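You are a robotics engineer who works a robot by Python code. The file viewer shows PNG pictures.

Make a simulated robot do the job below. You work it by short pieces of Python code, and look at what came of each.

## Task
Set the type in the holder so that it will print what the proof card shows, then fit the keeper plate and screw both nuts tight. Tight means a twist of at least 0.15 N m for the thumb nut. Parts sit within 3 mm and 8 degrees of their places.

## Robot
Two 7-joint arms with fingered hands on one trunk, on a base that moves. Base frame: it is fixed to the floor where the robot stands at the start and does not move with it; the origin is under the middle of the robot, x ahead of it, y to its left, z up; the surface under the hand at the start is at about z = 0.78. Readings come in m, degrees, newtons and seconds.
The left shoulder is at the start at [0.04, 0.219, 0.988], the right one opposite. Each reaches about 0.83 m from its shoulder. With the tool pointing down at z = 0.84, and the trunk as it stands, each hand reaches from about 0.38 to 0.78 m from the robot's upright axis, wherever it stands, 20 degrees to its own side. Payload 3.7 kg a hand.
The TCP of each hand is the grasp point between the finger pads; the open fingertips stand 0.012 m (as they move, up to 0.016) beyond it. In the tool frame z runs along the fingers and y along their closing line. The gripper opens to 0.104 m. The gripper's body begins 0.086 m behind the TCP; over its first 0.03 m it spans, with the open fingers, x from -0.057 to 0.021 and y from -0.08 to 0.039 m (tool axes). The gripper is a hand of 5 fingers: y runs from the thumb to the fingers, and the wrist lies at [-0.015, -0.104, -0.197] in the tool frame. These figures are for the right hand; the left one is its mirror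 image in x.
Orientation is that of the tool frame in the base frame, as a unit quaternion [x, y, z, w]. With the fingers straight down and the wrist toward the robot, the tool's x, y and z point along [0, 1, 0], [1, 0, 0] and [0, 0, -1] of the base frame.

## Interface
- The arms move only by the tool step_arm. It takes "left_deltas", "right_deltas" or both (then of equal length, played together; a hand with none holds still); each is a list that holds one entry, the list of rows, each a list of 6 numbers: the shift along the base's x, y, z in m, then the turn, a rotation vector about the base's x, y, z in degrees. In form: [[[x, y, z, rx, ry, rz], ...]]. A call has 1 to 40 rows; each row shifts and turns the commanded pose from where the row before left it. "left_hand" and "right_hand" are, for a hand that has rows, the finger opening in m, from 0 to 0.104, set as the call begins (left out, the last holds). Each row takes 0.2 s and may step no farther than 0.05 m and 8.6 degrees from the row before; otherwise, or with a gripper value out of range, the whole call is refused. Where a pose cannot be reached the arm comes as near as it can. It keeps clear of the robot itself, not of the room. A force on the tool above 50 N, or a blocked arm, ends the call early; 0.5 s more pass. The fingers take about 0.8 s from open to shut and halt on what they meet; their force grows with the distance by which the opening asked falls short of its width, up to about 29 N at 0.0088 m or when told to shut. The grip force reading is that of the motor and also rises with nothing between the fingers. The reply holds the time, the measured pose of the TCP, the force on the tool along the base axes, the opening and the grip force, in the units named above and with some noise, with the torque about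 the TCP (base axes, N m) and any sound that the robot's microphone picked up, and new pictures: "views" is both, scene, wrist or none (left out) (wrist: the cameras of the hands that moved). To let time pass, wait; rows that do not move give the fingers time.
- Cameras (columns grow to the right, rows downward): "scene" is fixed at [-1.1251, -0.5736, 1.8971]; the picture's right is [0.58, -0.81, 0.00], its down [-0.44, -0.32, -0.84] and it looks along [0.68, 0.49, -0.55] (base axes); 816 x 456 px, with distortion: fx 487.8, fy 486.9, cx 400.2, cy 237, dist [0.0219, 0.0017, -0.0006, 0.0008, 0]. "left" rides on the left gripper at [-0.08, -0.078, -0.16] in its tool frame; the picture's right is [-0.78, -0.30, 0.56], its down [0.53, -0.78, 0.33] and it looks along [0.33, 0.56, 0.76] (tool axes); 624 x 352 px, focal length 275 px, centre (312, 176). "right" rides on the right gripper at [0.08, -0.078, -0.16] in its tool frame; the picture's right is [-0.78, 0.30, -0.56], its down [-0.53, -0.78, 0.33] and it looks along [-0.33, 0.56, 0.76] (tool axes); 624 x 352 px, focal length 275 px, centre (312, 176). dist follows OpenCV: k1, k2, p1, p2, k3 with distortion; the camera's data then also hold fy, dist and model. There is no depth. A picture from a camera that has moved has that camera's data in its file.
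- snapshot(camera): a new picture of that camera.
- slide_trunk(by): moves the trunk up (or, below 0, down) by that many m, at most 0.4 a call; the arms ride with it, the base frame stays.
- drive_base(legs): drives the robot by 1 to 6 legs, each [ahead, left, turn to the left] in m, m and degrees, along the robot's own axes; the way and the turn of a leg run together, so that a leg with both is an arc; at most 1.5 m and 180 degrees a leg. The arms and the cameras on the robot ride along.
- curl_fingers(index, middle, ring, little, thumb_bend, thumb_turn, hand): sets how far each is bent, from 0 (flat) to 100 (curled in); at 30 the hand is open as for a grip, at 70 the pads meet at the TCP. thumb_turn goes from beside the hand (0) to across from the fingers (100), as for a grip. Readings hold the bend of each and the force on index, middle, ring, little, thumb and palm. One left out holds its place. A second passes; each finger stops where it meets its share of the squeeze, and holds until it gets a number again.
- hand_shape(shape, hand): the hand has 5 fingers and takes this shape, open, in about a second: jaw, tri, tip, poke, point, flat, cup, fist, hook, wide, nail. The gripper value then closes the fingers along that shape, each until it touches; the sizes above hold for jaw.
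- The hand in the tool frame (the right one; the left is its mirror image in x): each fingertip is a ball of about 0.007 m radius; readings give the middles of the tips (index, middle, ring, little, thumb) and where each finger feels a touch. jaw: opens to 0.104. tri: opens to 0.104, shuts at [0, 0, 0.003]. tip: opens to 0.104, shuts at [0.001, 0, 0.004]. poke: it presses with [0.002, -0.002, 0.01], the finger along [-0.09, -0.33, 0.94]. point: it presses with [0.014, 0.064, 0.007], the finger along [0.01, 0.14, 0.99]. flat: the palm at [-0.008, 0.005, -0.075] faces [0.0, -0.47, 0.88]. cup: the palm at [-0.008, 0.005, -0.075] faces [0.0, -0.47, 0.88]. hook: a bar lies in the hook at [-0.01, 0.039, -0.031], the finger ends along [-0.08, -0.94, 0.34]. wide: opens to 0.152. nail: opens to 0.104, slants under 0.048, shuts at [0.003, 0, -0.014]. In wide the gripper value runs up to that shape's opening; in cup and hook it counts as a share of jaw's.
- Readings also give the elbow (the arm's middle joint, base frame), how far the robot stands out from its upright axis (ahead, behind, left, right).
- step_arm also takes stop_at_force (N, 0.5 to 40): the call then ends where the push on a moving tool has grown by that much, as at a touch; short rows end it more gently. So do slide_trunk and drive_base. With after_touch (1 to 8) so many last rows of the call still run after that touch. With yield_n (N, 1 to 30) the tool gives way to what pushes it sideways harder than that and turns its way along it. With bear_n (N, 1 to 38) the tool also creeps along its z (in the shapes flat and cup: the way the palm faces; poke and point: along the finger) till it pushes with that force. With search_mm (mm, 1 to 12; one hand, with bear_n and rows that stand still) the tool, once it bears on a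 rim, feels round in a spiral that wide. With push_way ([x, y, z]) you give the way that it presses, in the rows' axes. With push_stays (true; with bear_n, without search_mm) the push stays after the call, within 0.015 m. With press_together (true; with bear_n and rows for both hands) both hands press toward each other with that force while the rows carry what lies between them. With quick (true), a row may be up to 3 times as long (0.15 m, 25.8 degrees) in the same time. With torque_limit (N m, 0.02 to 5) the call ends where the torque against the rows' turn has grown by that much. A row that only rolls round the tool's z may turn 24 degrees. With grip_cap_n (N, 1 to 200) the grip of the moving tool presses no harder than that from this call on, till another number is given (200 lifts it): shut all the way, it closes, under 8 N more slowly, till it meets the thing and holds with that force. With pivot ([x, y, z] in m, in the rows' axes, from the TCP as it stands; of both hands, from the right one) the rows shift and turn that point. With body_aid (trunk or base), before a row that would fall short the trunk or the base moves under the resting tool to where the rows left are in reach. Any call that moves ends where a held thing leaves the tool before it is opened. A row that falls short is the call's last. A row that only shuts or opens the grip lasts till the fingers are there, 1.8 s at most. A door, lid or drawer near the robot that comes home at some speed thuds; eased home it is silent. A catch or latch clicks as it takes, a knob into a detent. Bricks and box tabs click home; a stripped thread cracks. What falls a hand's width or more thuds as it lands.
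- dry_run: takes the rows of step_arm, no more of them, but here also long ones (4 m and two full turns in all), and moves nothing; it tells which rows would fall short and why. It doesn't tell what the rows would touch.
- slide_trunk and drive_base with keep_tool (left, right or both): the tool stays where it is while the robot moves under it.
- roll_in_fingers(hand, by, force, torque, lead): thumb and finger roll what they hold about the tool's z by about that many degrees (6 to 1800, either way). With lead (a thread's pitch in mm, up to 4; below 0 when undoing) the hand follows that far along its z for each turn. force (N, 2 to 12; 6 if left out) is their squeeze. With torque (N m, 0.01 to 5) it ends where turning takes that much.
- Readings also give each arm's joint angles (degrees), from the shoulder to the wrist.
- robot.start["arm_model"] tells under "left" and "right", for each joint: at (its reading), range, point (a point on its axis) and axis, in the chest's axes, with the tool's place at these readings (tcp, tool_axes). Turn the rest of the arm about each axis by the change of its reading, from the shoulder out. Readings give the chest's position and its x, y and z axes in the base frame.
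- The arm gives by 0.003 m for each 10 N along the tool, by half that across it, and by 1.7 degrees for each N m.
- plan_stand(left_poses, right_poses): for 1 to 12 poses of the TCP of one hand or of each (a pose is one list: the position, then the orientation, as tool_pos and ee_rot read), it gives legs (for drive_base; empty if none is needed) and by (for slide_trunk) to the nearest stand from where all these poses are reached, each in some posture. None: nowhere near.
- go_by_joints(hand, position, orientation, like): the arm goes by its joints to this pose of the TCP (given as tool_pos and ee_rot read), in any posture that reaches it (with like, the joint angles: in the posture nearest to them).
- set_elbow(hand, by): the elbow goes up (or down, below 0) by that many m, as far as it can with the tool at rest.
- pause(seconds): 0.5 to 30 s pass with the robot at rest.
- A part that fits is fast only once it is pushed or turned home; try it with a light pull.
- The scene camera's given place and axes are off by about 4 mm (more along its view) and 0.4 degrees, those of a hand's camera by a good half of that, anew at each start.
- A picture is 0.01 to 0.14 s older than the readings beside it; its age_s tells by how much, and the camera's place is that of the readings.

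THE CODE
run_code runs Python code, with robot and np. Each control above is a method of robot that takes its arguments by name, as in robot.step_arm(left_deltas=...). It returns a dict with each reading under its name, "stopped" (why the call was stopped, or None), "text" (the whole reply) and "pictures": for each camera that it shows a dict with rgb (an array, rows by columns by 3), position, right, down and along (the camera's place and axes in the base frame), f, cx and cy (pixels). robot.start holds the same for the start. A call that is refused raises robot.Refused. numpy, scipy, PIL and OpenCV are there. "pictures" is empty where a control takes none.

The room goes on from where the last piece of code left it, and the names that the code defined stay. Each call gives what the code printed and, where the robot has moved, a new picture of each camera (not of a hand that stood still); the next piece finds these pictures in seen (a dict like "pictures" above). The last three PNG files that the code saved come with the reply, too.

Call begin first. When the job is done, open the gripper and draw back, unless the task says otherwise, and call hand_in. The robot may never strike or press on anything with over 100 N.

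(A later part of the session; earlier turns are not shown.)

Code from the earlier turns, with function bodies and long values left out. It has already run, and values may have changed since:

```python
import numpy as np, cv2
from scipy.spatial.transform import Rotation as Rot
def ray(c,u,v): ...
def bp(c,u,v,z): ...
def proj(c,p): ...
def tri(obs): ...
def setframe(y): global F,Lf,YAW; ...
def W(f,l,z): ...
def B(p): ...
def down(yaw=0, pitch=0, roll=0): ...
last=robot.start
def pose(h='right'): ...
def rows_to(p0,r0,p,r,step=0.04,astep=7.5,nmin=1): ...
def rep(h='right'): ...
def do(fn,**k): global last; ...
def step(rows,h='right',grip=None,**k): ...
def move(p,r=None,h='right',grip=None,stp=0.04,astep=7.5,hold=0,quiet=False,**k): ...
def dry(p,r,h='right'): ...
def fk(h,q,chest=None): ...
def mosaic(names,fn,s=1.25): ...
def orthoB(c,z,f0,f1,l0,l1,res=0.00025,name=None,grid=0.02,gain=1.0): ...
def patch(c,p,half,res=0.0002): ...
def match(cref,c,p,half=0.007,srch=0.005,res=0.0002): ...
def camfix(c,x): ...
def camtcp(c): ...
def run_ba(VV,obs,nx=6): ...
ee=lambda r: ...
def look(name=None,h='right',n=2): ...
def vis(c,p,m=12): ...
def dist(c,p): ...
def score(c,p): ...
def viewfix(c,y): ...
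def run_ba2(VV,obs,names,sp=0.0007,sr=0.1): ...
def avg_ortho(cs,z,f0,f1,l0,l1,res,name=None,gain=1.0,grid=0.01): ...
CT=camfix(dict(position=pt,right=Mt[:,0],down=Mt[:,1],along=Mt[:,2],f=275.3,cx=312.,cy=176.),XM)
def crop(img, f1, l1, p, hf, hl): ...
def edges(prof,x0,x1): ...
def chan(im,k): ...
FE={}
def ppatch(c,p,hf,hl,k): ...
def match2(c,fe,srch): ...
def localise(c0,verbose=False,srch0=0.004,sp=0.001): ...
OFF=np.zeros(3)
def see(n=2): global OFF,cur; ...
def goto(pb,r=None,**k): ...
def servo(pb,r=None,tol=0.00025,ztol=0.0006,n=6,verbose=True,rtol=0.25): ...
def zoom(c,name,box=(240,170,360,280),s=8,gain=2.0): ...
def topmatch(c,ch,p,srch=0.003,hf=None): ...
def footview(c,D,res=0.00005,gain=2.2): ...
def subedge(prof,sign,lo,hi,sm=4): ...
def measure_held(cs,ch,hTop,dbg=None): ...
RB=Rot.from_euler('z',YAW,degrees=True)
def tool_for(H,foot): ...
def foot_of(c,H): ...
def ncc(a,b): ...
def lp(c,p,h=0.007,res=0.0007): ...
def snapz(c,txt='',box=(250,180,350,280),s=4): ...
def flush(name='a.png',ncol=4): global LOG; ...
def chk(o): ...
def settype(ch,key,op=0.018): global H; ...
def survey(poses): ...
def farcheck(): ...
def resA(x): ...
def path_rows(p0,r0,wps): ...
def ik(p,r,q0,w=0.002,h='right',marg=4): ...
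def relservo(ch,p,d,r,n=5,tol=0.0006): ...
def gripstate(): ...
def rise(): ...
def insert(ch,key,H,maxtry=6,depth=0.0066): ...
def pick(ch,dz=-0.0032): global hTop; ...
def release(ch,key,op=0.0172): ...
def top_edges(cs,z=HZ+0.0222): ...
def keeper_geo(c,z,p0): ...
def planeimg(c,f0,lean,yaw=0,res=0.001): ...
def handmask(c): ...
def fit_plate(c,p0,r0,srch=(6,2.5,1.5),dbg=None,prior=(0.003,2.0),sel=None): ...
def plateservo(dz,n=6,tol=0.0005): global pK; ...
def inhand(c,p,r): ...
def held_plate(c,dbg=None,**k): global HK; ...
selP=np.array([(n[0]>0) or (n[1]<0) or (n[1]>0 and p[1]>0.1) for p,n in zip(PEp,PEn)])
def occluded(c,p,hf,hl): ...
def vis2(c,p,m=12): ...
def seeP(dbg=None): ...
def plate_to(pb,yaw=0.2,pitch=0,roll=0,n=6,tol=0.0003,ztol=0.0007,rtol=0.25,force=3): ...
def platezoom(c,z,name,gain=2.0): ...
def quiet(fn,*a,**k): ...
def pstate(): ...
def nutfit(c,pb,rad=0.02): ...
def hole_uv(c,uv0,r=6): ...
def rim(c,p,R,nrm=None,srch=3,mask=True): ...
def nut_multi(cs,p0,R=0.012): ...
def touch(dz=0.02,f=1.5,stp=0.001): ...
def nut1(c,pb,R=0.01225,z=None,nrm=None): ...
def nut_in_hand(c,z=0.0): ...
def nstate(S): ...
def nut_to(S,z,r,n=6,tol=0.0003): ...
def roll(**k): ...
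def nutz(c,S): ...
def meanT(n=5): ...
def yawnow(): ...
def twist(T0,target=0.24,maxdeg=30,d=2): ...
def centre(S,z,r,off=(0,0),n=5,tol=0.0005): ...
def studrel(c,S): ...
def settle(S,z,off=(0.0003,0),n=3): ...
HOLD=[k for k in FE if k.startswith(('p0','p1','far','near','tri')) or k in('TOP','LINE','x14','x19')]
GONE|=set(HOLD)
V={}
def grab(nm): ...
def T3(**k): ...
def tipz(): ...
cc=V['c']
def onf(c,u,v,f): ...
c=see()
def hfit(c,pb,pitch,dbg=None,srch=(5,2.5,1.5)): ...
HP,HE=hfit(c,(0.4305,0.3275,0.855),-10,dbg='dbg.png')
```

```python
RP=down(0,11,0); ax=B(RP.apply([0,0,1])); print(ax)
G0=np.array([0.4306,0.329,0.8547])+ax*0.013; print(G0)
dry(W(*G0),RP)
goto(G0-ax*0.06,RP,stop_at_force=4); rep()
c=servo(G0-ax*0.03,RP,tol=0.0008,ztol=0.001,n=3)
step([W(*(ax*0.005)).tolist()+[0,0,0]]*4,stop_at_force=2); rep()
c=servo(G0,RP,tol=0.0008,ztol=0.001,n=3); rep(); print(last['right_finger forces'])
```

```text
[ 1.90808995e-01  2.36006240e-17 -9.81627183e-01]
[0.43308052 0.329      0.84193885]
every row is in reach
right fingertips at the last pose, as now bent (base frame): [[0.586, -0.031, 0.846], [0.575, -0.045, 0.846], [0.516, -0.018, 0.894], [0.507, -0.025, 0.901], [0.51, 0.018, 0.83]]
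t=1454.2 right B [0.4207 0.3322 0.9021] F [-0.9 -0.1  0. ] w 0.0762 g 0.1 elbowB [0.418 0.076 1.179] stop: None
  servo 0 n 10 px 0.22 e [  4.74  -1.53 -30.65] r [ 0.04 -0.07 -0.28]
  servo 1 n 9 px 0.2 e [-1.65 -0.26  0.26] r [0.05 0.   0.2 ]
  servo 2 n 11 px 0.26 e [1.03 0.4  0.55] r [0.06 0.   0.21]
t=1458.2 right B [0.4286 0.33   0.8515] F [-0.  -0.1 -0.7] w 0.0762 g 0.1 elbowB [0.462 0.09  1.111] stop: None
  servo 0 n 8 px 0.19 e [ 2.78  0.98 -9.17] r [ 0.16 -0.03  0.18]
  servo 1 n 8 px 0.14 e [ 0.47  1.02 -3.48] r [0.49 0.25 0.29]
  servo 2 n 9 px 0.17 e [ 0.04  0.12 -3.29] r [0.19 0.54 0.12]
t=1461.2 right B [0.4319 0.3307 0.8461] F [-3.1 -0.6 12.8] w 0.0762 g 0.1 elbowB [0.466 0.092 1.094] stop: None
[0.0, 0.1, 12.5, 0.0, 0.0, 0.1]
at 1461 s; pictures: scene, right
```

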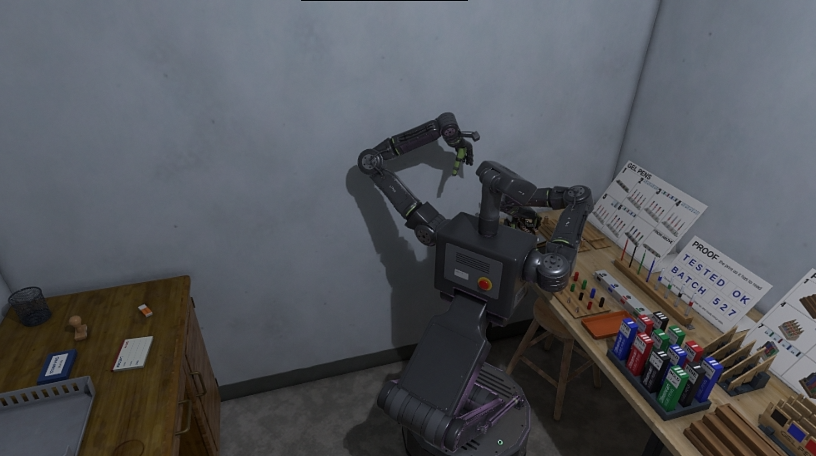

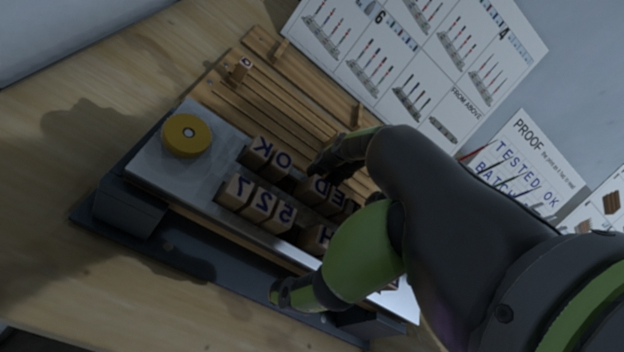

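```python
step([W(*(-ax*0.004)).tolist()+[0,0,0]]*2+[W(*(-ax*0.016)).tolist()+[0,0,0]]*4); rep()
do(robot.hand_shape,shape='jaw',hand='right'); step([[0]*6]*3,grip=0.078); print(last['right_fingertips'])
def servo_s(pb,r,tol=0.0008,ztol=0.001,n=4,mx=0.012,force=2):
    for i in range(n):
        c=see(); e=np.array(pb)-B(c['vp']); rv=(r*c['vr'].inv()).as_rotvec(degrees=True)
        print('  servo',c['n'],np.round(e*1000,1),np.round(rv,1),'F',np.round(B(last['right_mean force']),1))
        if np.abs(e[:2]).max()<tol and abs(e[2])<ztol: break
        if i==n-1: break
        k=int(np.ceil(np.linalg.norm(e)/mx)); rv=rv if np.linalg.norm(rv)>0.4 else rv*0
        step([np.r_[W(*e),rv]/k]*k,stop_at_force=force)
        if last['stopped']: print('  STOP',last['right_finger forces']); c=see(); break
    return c
G0=np.array([0.4306,0.333,0.8547])+ax*0.012
c=servo_s(G0-ax*0.035,RP,n=3)
c=servo_s(G0,RP,n=4); rep(); print(last['right_finger forces'])
```

```text
t=1462.9 right B [0.416  0.334  0.9101] F [-0.8 -0.1 -0.1] w 0.0762 g 0.0 elbowB [0.46  0.09  1.117] stop: None
[[0.0055, 0.046, 0.0045], [-0.0114, 0.0459, 0.004], [-0.0285, 0.0469, -0.0007], [-0.0415, 0.0458, -0.0146], [-0.0006, -0.0476, 0.0036]]
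  servo 13 [  8.3   1.5 -32.5] [-0.6 -0.1  0.1] F [ 0.2 -0.   0.3]
  servo 10 [-1.8  1.6  0.4] [-0.   0.1  0.1] F [ 0.2  0.4 -0. ]
  servo 10 [0.2 0.7 0.2] [-0.1  0.2  0.1] F [-0.2  0.4 -0.2]
  servo 10 [  6.9   0.7 -34.1] [-0.1  0.1  0.1] F [-0.3  0.2 -0. ]
  servo 9 [ 1.4 -2.2  1. ] [-0.1  0.2  0. ] F [-0.2 -0.1  0.1]
  servo 9 [-0.3 -0.1 -0.7] [-0.1  0.2  0. ] F [-0.  -0.2 -0. ]
t=1473.2 right B [0.4311 0.3358 0.8443] F [ 0.2  0.5 -0.8] w 0.0783 g 0.0 elbowB [0.473 0.095 1.081] stop: None
[0.0, 0.0, 0.1, 0.0, 0.0, 0.1]
at 1473 s; pictures: scene, right
```

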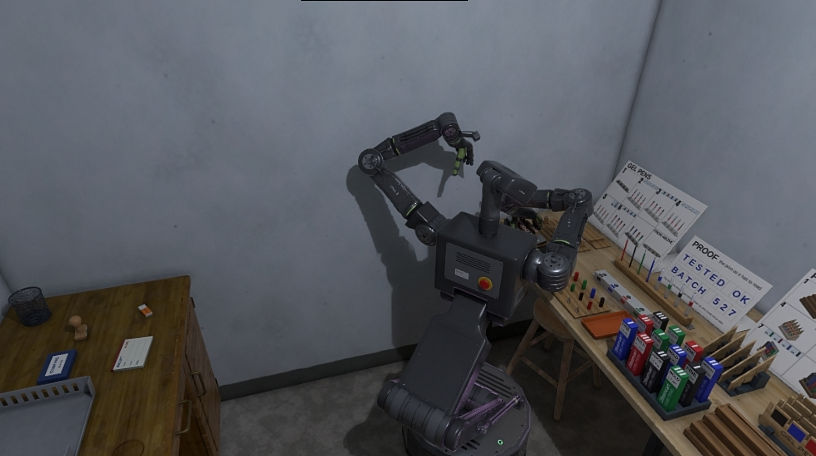

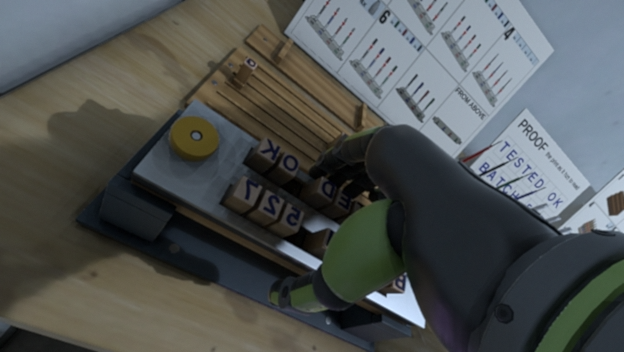

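```python
step([W(*(ax*0.0028)).tolist()+[0,0,0]]*2,stop_at_force=2); rep()
step([[0]*6]*2,grip=0.064,grip_cap_n=20)
T0,F0=meanT(6); print('zero',np.round(B(T0),3),np.round(B(F0),2))
step([[0]*6]*5,grip=0.0,grip_cap_n=20); rep(); print(last['right_finger forces'],last['right_touch'],last['right_fingertips'])
T,F_=meanT(3); print(np.round(B(T-T0),3),np.round(B(F_-F0),1))
c=see(); HP,HE=hfit(c,HP,-11.5)
```

```text
t=1474.0 right B [0.4331 0.335  0.8388] F [ 0.1  0.5 -1. ] w 0.0783 g 0.1 elbowB [0.472 0.097 1.08 ] stop: None
zero [-0.002  0.003  0.007] [-0.11  0.    0.13]
t=1478.9 right B [0.4337 0.3349 0.8387] F [ 2.1  0.5 -0.7] w 0.0507 g 20.3 elbowB [0.472 0.093 1.075] stop: None
[9.7, 6.0, 2.4, 1.5, 17.9, 0.1] [[0.0058, 0.0284, 0.0042], [-0.0108, 0.0287, 0.0044], [-0.0276, 0.0295, -0.0005], [-0.0431, 0.0293, -0.012], [0.0, -0.0287, 0.0031]] [[0.006, 0.0328, 0.0033], [-0.0111, 0.034, 0.0037], [-0.028, 0.034, -0.0004], [-0.0429, 0.0338, -0.0121], [0.0, -0.0345, 0.0031]]
[-0.012  0.042  0.137] [ 1.7  0.1 -0.5]
  plate [0.4308 0.3274 0.8541] yaw/pitch/roll [ -0.18 -12.42  -0.68] n 47 rms 0.10
at 1480 s; pictures: scene, right
```

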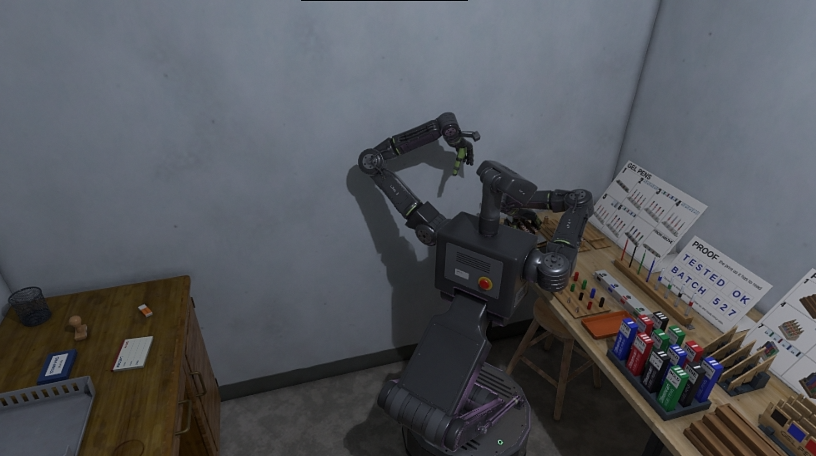

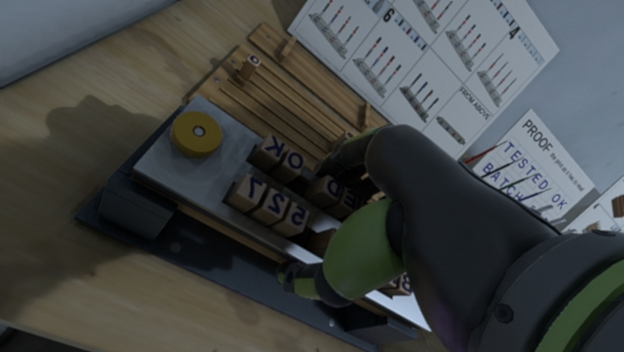

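```python
def hstate():
    global HP,HE
    c=see(); HP,HE=quiet(hfit,c,HP,HE[1],srch=(3,1.5)) if False else hfit(c,HP,HE[1],srch=(3,2,1.5))
    T,F_=meanT(2); Fb=B(F_-F0); Tb=B(T-T0)
    Rh=Rot.from_euler('y',HE[1],degrees=True)
    Bp=HP+Rh.apply([0.029,0,-0.03]); Cp=HP+Rh.apply([-0.029,0,-0.03])
    print('    far edge f,z',np.round(Bp[[0,2]],4),'near edge',np.round(Cp[[0,2]],4),'F',np.round(Fb,1),'T',np.round(Tb,2),'hand pitch %.1f'%np.degrees(np.arcsin(B(c['vr'].apply([0,0,1]))[0])),last['right_finger forces'][:5],last.get('heard'))
    return c,Fb,Tb,Bp,Cp
def rot_about(Pb,deg,extra=(0,0,0),**k):
    p=B(pose()[0]+OFF); Rr=Rot.from_euler('y',deg,degrees=True); d=Pb+Rr.apply(p-Pb)-p+np.array(extra)
    step([np.r_[W(*d),W(0,deg,0)]],**k)
c,Fb,Tb,Bp,Cp=hstate()
for i in range(4):
    rot_about(np.array([0.4653,0.33,0.8312]),1.5,extra=(np.clip(0.0002*(Fb[0]-2),-0.0005,0.0005),0,0),stop_at_force=8); HE[1]+=1.0
    c,Fb,Tb,Bp,Cp=hstate()
    if last['stopped'] or np.linalg.norm(Fb)>12: break
```

```text
plate [0.4309 0.3272 0.854 ] yaw/pitch/roll [ -0.17 -12.42  -0.65] n 47 rms 0.09
    far edge f,z [0.4657 0.8309] near edge [0.409  0.8184] F [ 1.8 -0.1  0.2] T [0.01 0.04 0.16] hand pitch 11.0 [9.8, 6.0, 2.5, 1.5, 18.0] None
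  plate [0.4313 0.327  0.8535] yaw/pitch/roll [ -0.17 -11.55  -0.48] n 48 rms 0.11
    far edge f,z [0.4657 0.8299] near edge [0.4089 0.8183] F [ 2.2 -0.3 -3.2] T [0.04 0.03 0.12] hand pitch 9.6 [9.8, 6.0, 2.5, 1.6, 18.6] None
  plate [0.4316 0.3275 0.8546] yaw/pitch/roll [ -0.14 -10.02  -0.92] n 45 rms 0.09
    far edge f,z [0.4653 0.8301] near edge [0.4082 0.82  ] F [ 0.6  1.8 -4.8] T [ 0.01 -0.03  0.1 ] hand pitch 8.1 [9.5, 5.8, 2.5, 2.4, 20.0] None
  plate [0.4321 0.3275 0.8545] yaw/pitch/roll [-0.17 -8.13 -1.03] n 48 rms 0.08
    far edge f,z [0.465 0.829] near edge [0.4076 0.8208] F [ 1.2  0.9 -4.2] T [ 0.01 -0.01  0.08] hand pitch 6.5 [9.3, 6.1, 2.4, 1.4, 18.8] None
  plate [0.4327 0.3275 0.855 ] yaw/pitch/roll [-0.11 -6.69 -0.57] n 48 rms 0.12
    far edge f,z [0.465  0.8285] near edge [0.4073 0.8218] F [ 1.6 -0.4 -4.5] T [-0.   -0.04 -0.01] hand pitch 5.2 [9.6, 6.3, 2.5, 1.3, 18.5] None
at 1488 s; pictures: scene, right
```

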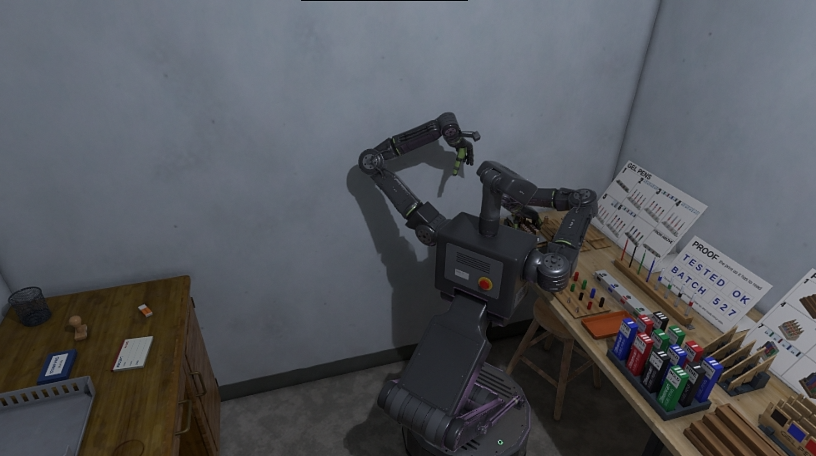

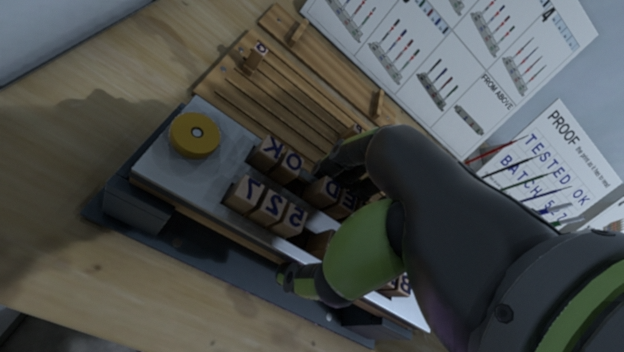

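```python
for i in range(6):
    d=float(np.clip(-1.0-HE[1],0,1.5))
    if d<0.3: break
    rot_about(Cp,d,extra=(np.clip(0.0002*Fb[0],-0.0005,0.0005),np.clip(0.0002*Fb[1],-0.0005,0.0005),0),stop_at_force=6); HE[1]+=d*0.8
    st=last['stopped']; c,Fb,Tb,Bp,Cp=hstate()
    if st or np.linalg.norm(Fb)>10: print(st); break
for i in range(8):
    if Fb[2]>1.5: break
    step([W(np.clip(0.0002*Fb[0],-0.0005,0.0005),np.clip(0.0002*Fb[1],-0.0005,0.0005),-0.0008).tolist()+[0,0,0]],stop_at_force=5)
    c,Fb,Tb,Bp,Cp=hstate()
```

```text
plate [0.4341 0.3277 0.8543] yaw/pitch/roll [-0.09 -5.08 -1.1 ] n 49 rms 0.12
    far edge f,z [0.4656 0.827 ] near edge [0.4079 0.8218] F [-1.9  0.2 -4.8] T [0.01 0.01 0.1 ] hand pitch 3.2 [9.0, 5.5, 2.1, 1.4, 20.1] None
  plate [0.4347 0.3282 0.8534] yaw/pitch/roll [-0.11 -4.21 -0.76] n 47 rms 0.09
    far edge f,z [0.4658 0.8256] near edge [0.408  0.8213] F [-0.8 -0.  -4.2] T [0.02 0.   0.17] hand pitch 2.3 [8.9, 6.3, 1.9, 2.4, 21.1] None
  plate [0.4349 0.3276 0.8536] yaw/pitch/roll [-0.16 -2.99 -1.24] n 53 rms 0.10
    far edge f,z [0.4654 0.8251] near edge [0.4075 0.8221] F [-1.8  0.2 -4.6] T [ 0.05 -0.02  0.19] hand pitch 0.7 [8.5, 6.3, 1.9, 2.4, 20.9] None
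  plate [0.435  0.3273 0.8533] yaw/pitch/roll [-0.23 -1.44 -0.32] n 48 rms 0.09
    far edge f,z [0.4648 0.8241] near edge [0.4068 0.8226] F [ 0.6  2.7 -0.7] T [ 0.01 -0.01  0.09] hand pitch -0.9 [9.7, 6.8, 2.1, 1.6, 20.0] None
  plate [0.4355 0.3274 0.8519] yaw/pitch/roll [-0.2  -0.84 -0.37] n 46 rms 0.09
    far edge f,z [0.4649 0.8223] near edge [0.4069 0.8214] F [ 1.2  0.6 -0.1] T [-0.   -0.03  0.11] hand pitch -1.3 [9.6, 6.9, 2.6, 1.9, 19.9] None
  plate [0.4354 0.3275 0.8519] yaw/pitch/roll [-0.36 -0.8  -0.78] n 51 rms 0.09
    far edge f,z [0.4648 0.8223] near edge [0.4068 0.8215] F [-1.   0.7 -0.4] T [0.01 0.   0.1 ] hand pitch -1.3 [9.2, 6.2, 2.1, 2.5, 20.5] None
  plate [0.4355 0.3275 0.8517] yaw/pitch/roll [-0.31 -0.77 -0.67] n 47 rms 0.08
    far edge f,z [0.4649 0.8221] near edge [0.4069 0.8213] F [-1.1  0.9 -0.4] T [ 0.05 -0.02  0.13] hand pitch -1.3 [9.0, 6.0, 2.2, 2.5, 20.6] None
  plate [0.4355 0.3279 0.8511] yaw/pitch/roll [-0.32 -0.84 -1.19] n 50 rms 0.10
    far edge f,z [0.4649 0.8215] near edge [0.4069 0.8206] F [ 0.9 -0.1  0. ] T [-0.    0.01  0.13] hand pitch -1.3 [9.4, 6.2, 2.4, 2.8, 20.2] None
  plate [0.4353 0.3274 0.8495] yaw/pitch/roll [-0.27 -0.73 -0.67] n 48 rms 0.08
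    far edge f,z [0.4647 0.8199] near edge [0.4067 0.8192] F [ 1.5  1.1 -0.3] T [-0.01 -0.02  0.13] hand pitch -1.3 [10.0, 6.4, 2.6, 2.1, 19.9] None
  plate [0.4354 0.3275 0.8492] yaw/pitch/roll [-0.27 -0.8  -0.44] n 52 rms 0.10
    far edge f,z [0.4648 0.8196] near edge [0.4068 0.8188] F [ 1.2 -0.3  0. ] T [ 0.01 -0.05  0.13] hand pitch -1.2 [9.8, 6.5, 2.5, 2.5, 20.0] None
  plate [0.4351 0.3276 0.8488] yaw/pitch/roll [-0.29 -1.5  -0.39] n 48 rms 0.09
    far edge f,z [0.4649 0.8196] near edge [0.4069 0.818 ] F [2.2 0.3 1.9] T [-0.03 -0.23  0.13] hand pitch -1.1 [10.2, 6.7, 2.5, 2.4, 20.0] None
at 1509 s; pictures: scene, right
```

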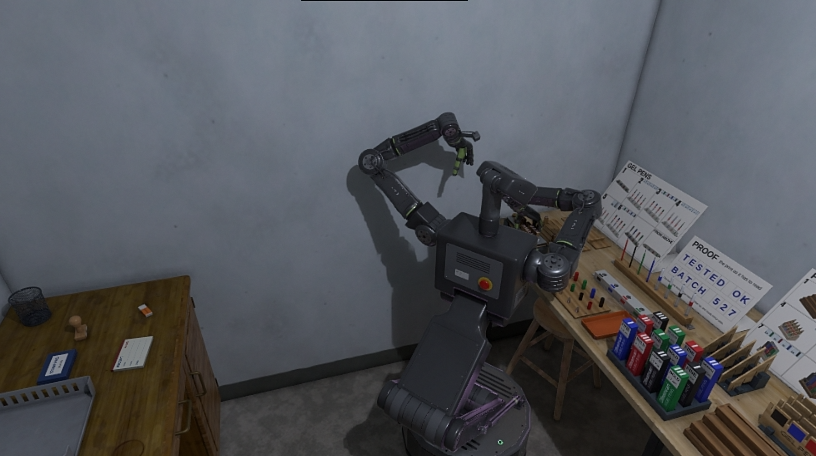

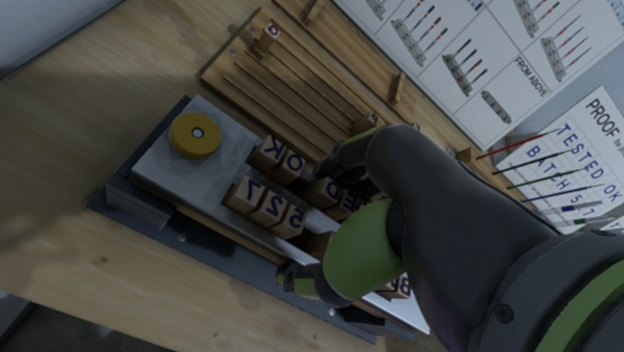

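```python
step([[0]*6]*5,grip=0.078); rep(); print(last['right_finger forces'])
step([[0,0,0.012,0,0,0]]*6,stop_at_force=4); rep()
do(robot.hand_shape,shape='tip',hand='right')
goto((0.47,0.27,0.925),down(),grip=0.04,stop_at_force=4)
def typecheck(c):
    out={}
    for k in HOLD:
        if k.startswith('p') and vis2(c,FE[k]['p']):
            q,sc=match2(c,FE[k],0.003); out[k]=(np.round((q-FE[k]['p'])[:2]*1000,1).tolist(),round(float(sc),2))
    print(out)
c=see(); print(c['n'],c.get('err')); HP,HE=hfit(c,(0.4355,0.3275,0.8495),-1); typecheck(c); V['e']=c
orthoB(c,0.8685,0.39,0.48,0.20,0.45,0.00017,'pz.png',grid=0.01,gain=1.5)
```

```text
t=1510.7 right B [0.4348 0.3345 0.834 ] F [0.5 0.2 0.4] w 0.0773 g 0.0 elbowB [0.491 0.074 1.084] stop: None
[0.1, 0.1, 0.0, 0.1, 0.0, 0.0]
t=1514.7 right B [0.4361 0.3349 0.906 ] F [ 0.4 -0.5  0.5] w 0.0773 g 0.2 elbowB [0.477 0.058 1.13 ] stop: None
12 0.15103856275328
  plate [0.4343 0.326  0.8501] yaw/pitch/roll [ 0.19 -0.5   1.33] n 120 rms 0.11
Traceback (most recent call last):
  File "code134", line 11, in <module>
    c=see(); print(c['n'],c.get('err')); HP,HE=hfit(c,(0.4355,0.3275,0.8495),-1); typecheck(c); V['e']=c
                                                                                  ~~~~~~~~~^^^
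  File "code134", line 9, in typecheck
    q,sc=match2(c,FE[k],0.003); out[k]=(np.round((q-FE[k]['p'])[:2]*1000,1).tolist(),round(float(sc),2))
                                                  ~^~~~~~~~~~~
TypeError: unsupported operand type(s) for -: 'NoneType' and 'float'
at 1520 s; pictures: scene, right
```

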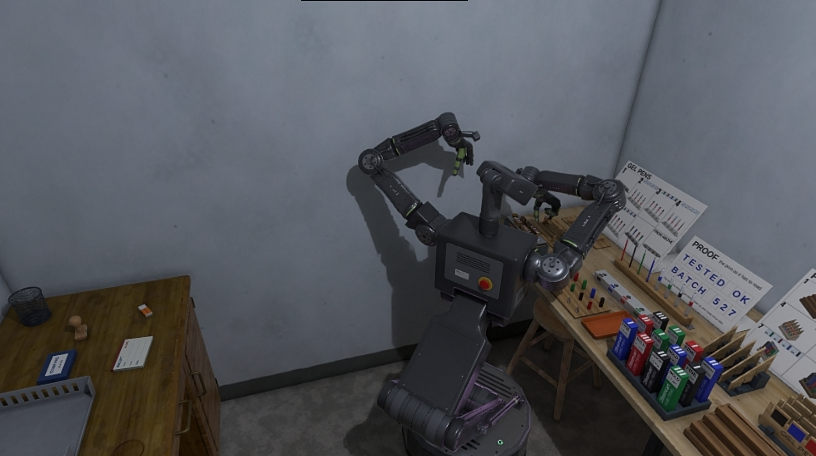

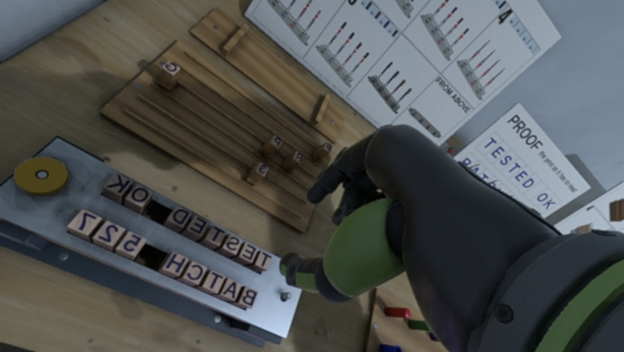

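```python
def typecheck(c):
    out={}
    for k in HOLD:
        if k.startswith('p') and vis2(c,FE[k]['p']):
            q,sc=match2(c,FE[k],0.003)
            out[k]=None if q is None else (np.round((q-FE[k]['p'])[:2]*1000,1).tolist(),round(float(sc),2))
    print(out)
typecheck(c); V['e']=c
orthoB(c,0.8685,0.39,0.48,0.20,0.45,0.00017,'pz.png',grid=0.01,gain=1.5)
goto((0.42,0.24,0.91),down(0,15,0),stop_at_force=4); c=grab('f'); HP,HE=hfit(c,(0.4355,0.3275,0.8495),-1); typecheck(c)
goto((0.44,0.34,0.91),down(0,15,0),stop_at_force=4); c=grab('g'); HP,HE=hfit(c,(0.4355,0.3275,0.8495),-1); typecheck(c)
```

```text
{'p00': ([-1.2, -0.2], 0.98), 'p01': ([-0.4, -0.2], 0.94), 'p02': ([-0.6, -0.3], 0.84), 'p03': ([-0.5, -0.3], 0.94), 'p04': ([-0.3, -0.4], 0.97), 'p05': ([-0.3, -0.1], 0.94), 'p07': ([-0.0, -0.3], 0.89), 'p08': ([-0.2, -0.3], 0.98), 'p10': ([-0.7, -0.1], 0.93), 'p11': None, 'p12': ([-1.1, -0.1], 0.98), 'p13': ([-0.7, 0.1], 0.94), 'p14': ([-0.7, 0.0], 0.96), 'p16': ([-0.6, -0.0], 0.95), 'p17': ([-0.6, -0.1], 0.98), 'p18': ([-0.8, -0.0], 0.87)}
f 14 0.13062731132043093 [ 0.001  -0.0024 -0.    ] [0.298 0.324 1.045]
  plate [0.4344 0.3279 0.8497] yaw/pitch/roll [-0.39 -0.77 -0.43] n 86 rms 0.18
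{'p00': ([-0.6, -0.3], 0.97), 'p01': ([-0.2, -0.2], 0.97), 'p02': ([-0.3, -0.4], 0.94), 'p03': ([-0.2, -0.4], 0.95), 'p04': ([-0.2, -0.3], 0.97), 'p05': ([-0.1, -0.2], 0.98), 'p07': ([0.0, -0.4], 0.97), 'p08': ([-0.0, -0.3], 0.97), 'p10': ([-0.7, -0.2], 0.94), 'p11': None, 'p12': ([-1.0, -0.2], 0.91), 'p13': ([-0.4, -0.0], 0.98), 'p14': ([-0.6, -0.2], 0.97), 'p16': ([-0.4, -0.1], 0.94), 'p17': ([-0.5, -0.1], 0.96), 'p18': ([-0.6, 0.0], 0.85)}
g 8 0.17516252468170979 [ 0.0027 -0.001   0.0002] [0.321 0.421 1.049]
  plate [0.4349 0.3278 0.8499] yaw/pitch/roll [-0.14 -0.85 -0.5 ] n 100 rms 0.09
{'p07': ([0.4, -0.4], 0.97), 'p08': ([0.3, -0.3], 0.97), 'p16': ([-0.1, 0.1], 0.81), 'p17': ([-0.1, -0.3], 0.98), 'p18': ([-0.2, -0.0], 0.89)}
at 1528 s; pictures: scene, right, pz.png, f.png, g.png
```

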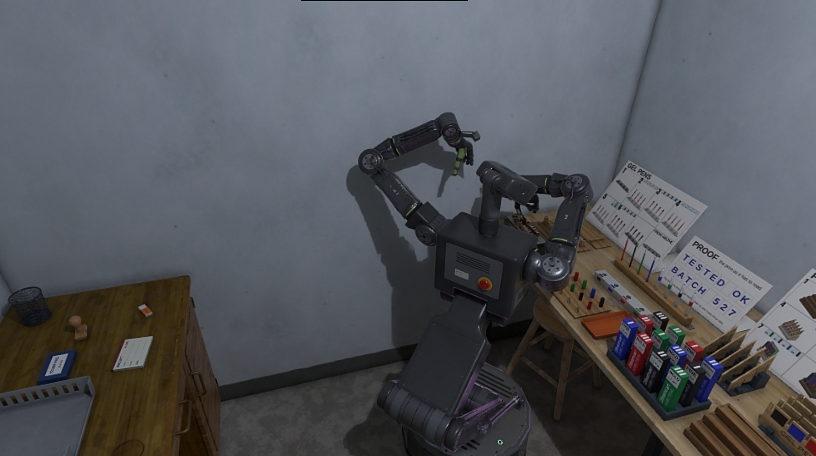

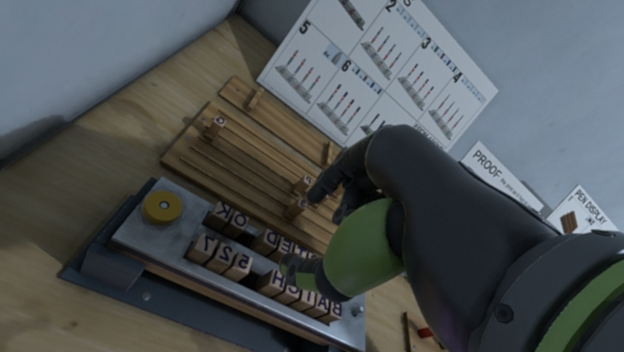

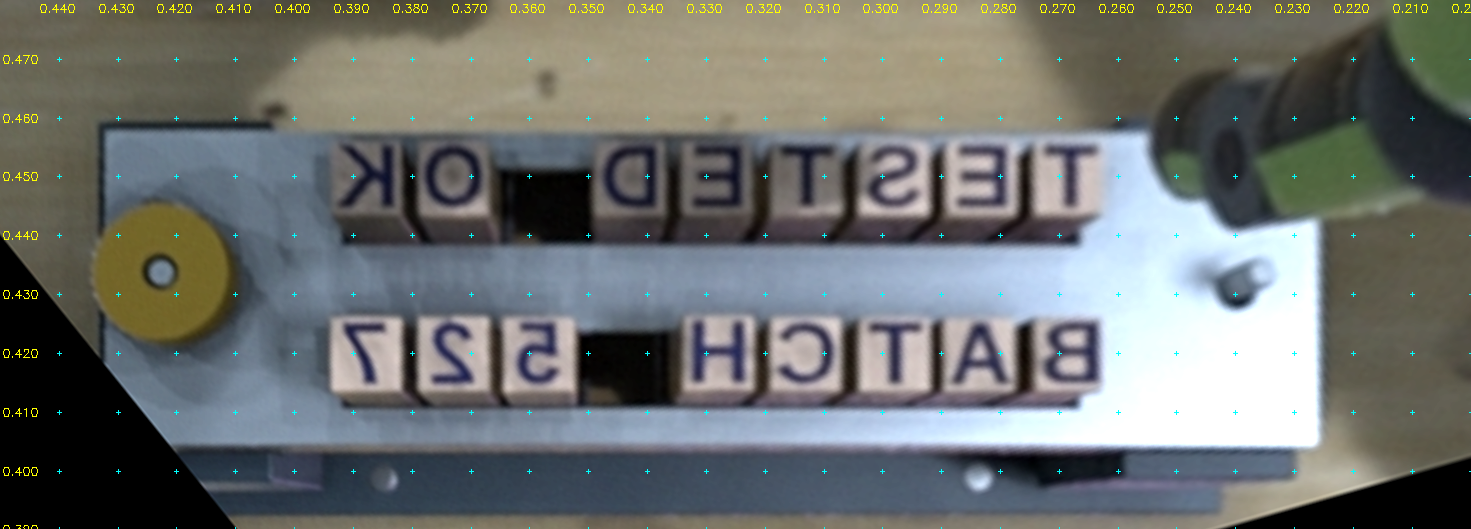

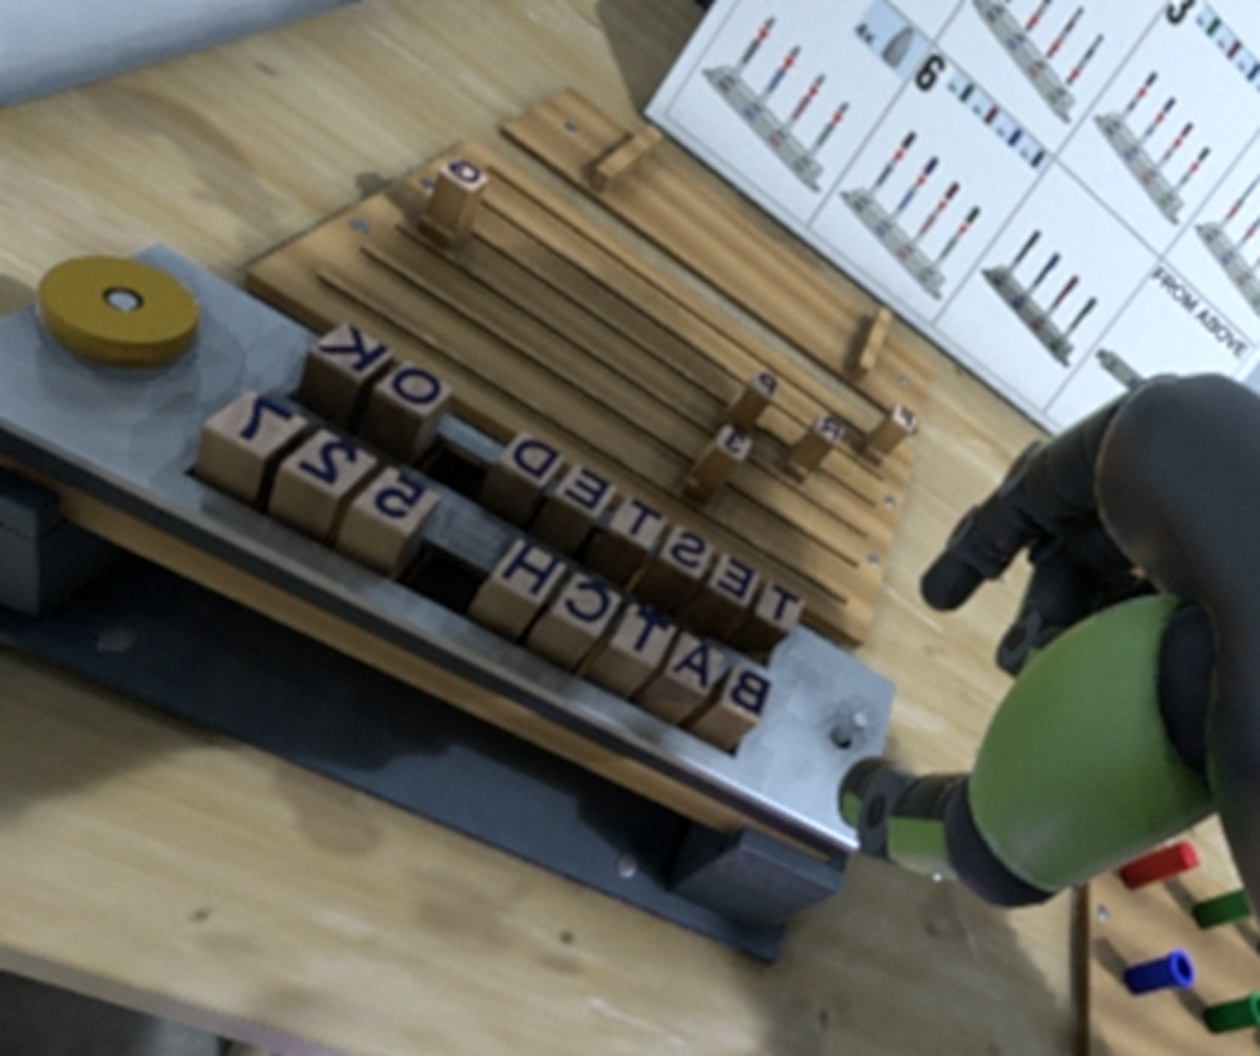

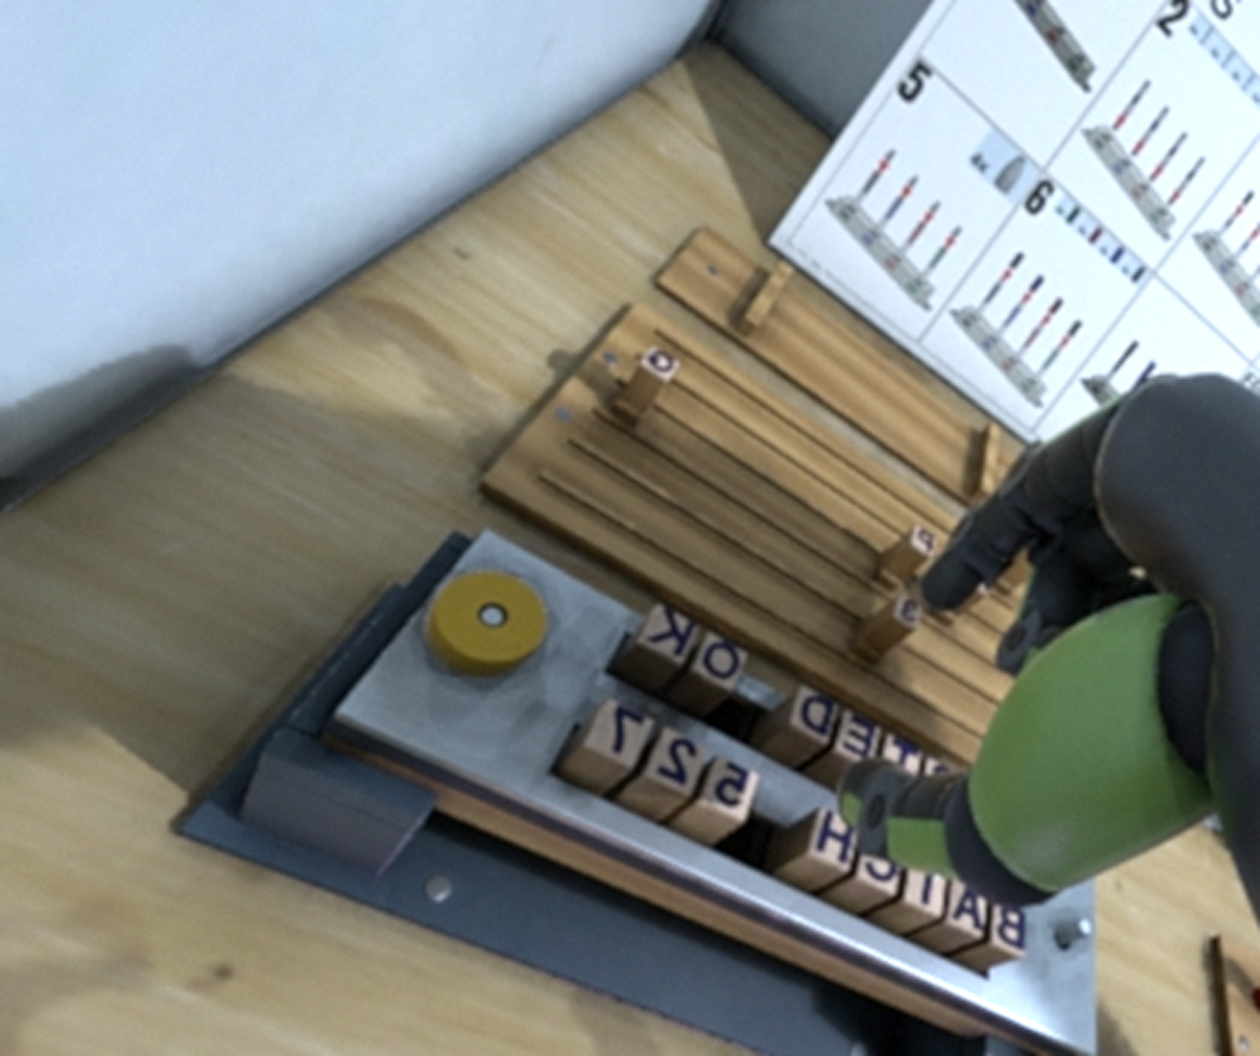

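```python
GONE-=set(k for k in HOLD if k.startswith('p') and k!='p11')
SL=np.array([0.4353,0.4254,0.86])
do(robot.hand_shape,shape='tri',hand='right'); step([[0]*6]*2,grip=0.034)
R1=down(30)
goto((SL[0],SL[1],0.895),R1,stop_at_force=4)
c=centre(SL,0.878,R1,n=3)
settle(SL,0.8635,n=6); rep()
T0,F0=meanT(10); print('zero',np.round(T0,3),np.round(F0,2))
c=see(); print(studrel(c,SL),B(c['vp']))
zoom(c,'z1.png',(256,180,356,270),9,1.8)
```

```text
centre [  1.2  -0.9 -14.2] [ 0.  -0.   0.4] 7
  centre [-1.2  0.7 -2.8] [-0.   0.   0.3] 7
  centre [0.2 0.2 0.7] [ 0.1 -0.   0.4] 6
  rel [-0.2  0.9 17.4] [0.436  0.4255 0.86  ] 6
  rel [ 0.3 -0.7  8.8] [0.436  0.4254 0.86  ] 4
  rel [-0.2 -0.2  3.6] [0.4361 0.4254 0.86  ] 5
t=1541.3 right B [0.4339 0.4274 0.8643] F [-0.4 -0.2 -0.7] w 0.0329 g 0.0 elbowB [0.473 0.094 1.07 ] stop: None
zero [-0.002  0.007 -0.004] [ 0.12 -0.1  -0.26]
(array([ 3.69489596e-05, -3.46349851e-04,  3.40274380e-03]), array([0.43603649, 0.42537718, 0.86      ])) [0.43635827 0.42551636 0.86340251]
at 1545 s; pictures: scene, right, z1.png
```

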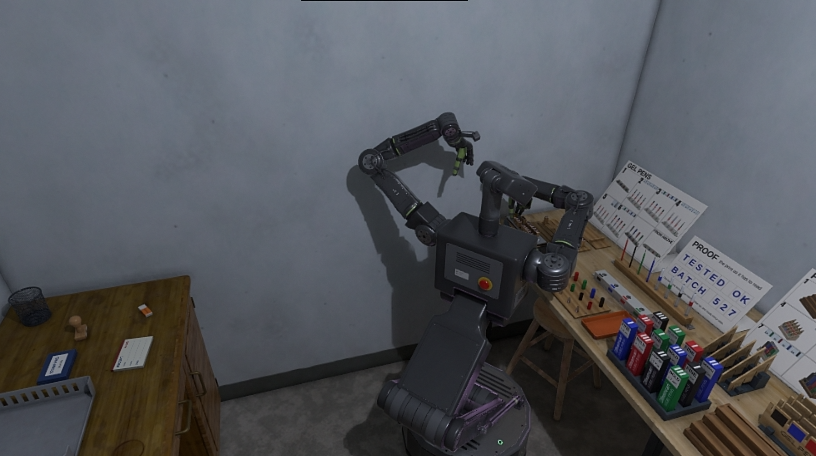

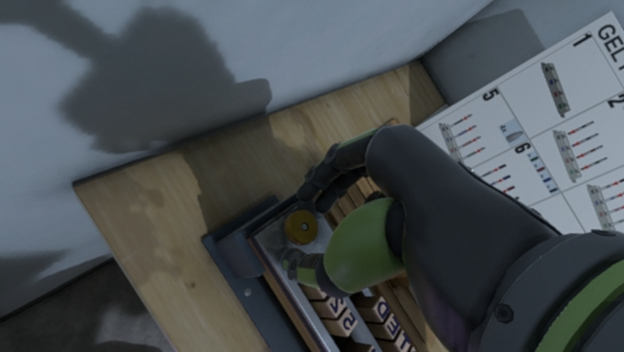

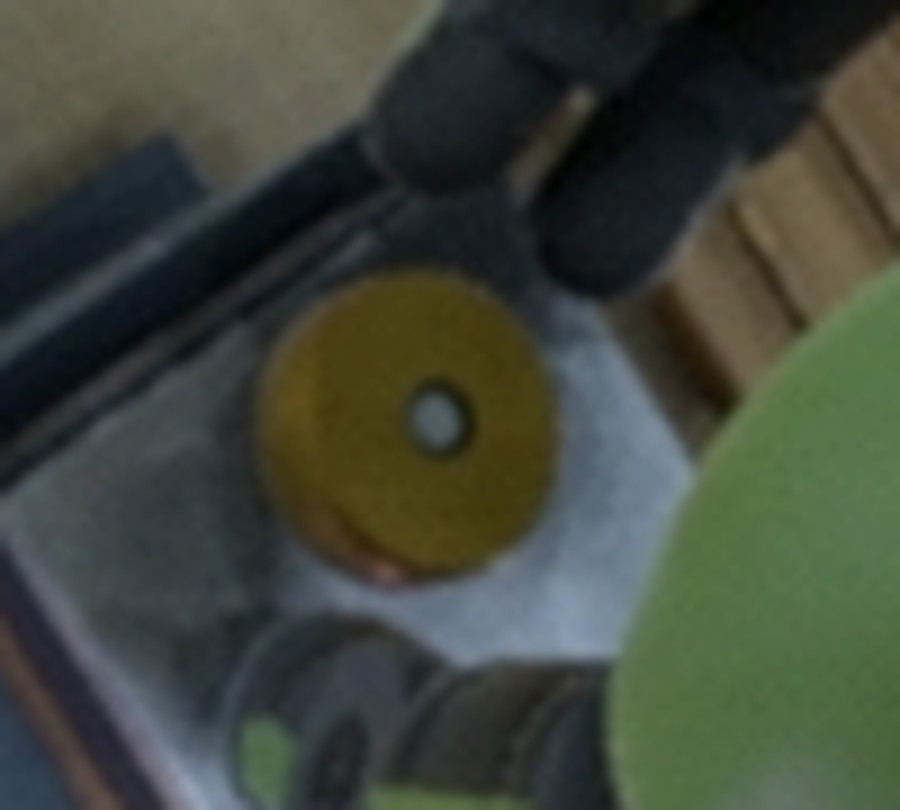

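```python
touch(0.005,1.0,0.0005)
if B(last['right_mean force'])[2]>1.0: step([[0,0,0.0004,0,0,0]])
def gs():
    T,F_=meanT(2); print('w',last['right_gripper_width'],'ff',last['right_finger forces'][:5],'T',np.round(T-T0,3),'F',np.round(B(F_-F0),1),'touch',last['right_touch']); return T-T0,B(F_-F0)
def close_stages(ws=(0.02,0.016,0.0125),want=18):
    for w in ws:
        step([[0]*6]*2,grip=w,grip_cap_n=26); T,Fb=gs()
        if np.linalg.norm(Fb[:2])>2.5:
            step([W(np.clip(0.0002*Fb[0],-0.0008,0.0008),np.clip(0.0002*Fb[1],-0.0008,0.0008),0).tolist()+[0,0,0]]); T,Fb=gs()
        if last['right_finger forces'][4]>want: break
close_stages()
c=see(); zoom(c,'z1.png',(256,180,356,270),9,1.8)
```

```text
touch True [0.433  0.4277 0.8627] F [0.3 0.  0.5] [0.0, 0.3, 0.0, 0.0, 0.0, 0.0] [[-0.0083  0.0231  0.0046]
 [ 0.0145 -0.0194  0.0019]]
w 0.0201 ff [1.9, 1.5, 0.0, 0.0, 3.8] T [ 0.012  0.003 -0.011] F [-0.5 -0.4  0.7] touch [[0.0064, 0.0111, 0.0042], [-0.0062, 0.0117, 0.0027], None, None, [-0.0002, -0.0126, 0.0031]]
w 0.0179 ff [5.0, 5.6, 0.0, 0.0, 9.8] T [ 0.017 -0.017 -0.006] F [-0.4 -0.1  0.4] touch [[0.007, 0.0113, 0.0048], [-0.0062, 0.0112, 0.0042], None, None, [0.0003, -0.0123, 0.0026]]
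w 0.0167 ff [6.6, 6.9, 0.0, 0.0, 12.7] T [ 0.007 -0.017 -0.041] F [-1.4  0.4 -0. ] touch [[0.0057, 0.0107, 0.0044], [-0.0056, 0.0108, 0.0039], None, None, [-0.0011, -0.0117, 0.0033]]
at 1555 s; pictures: scene, right, z1.png
```

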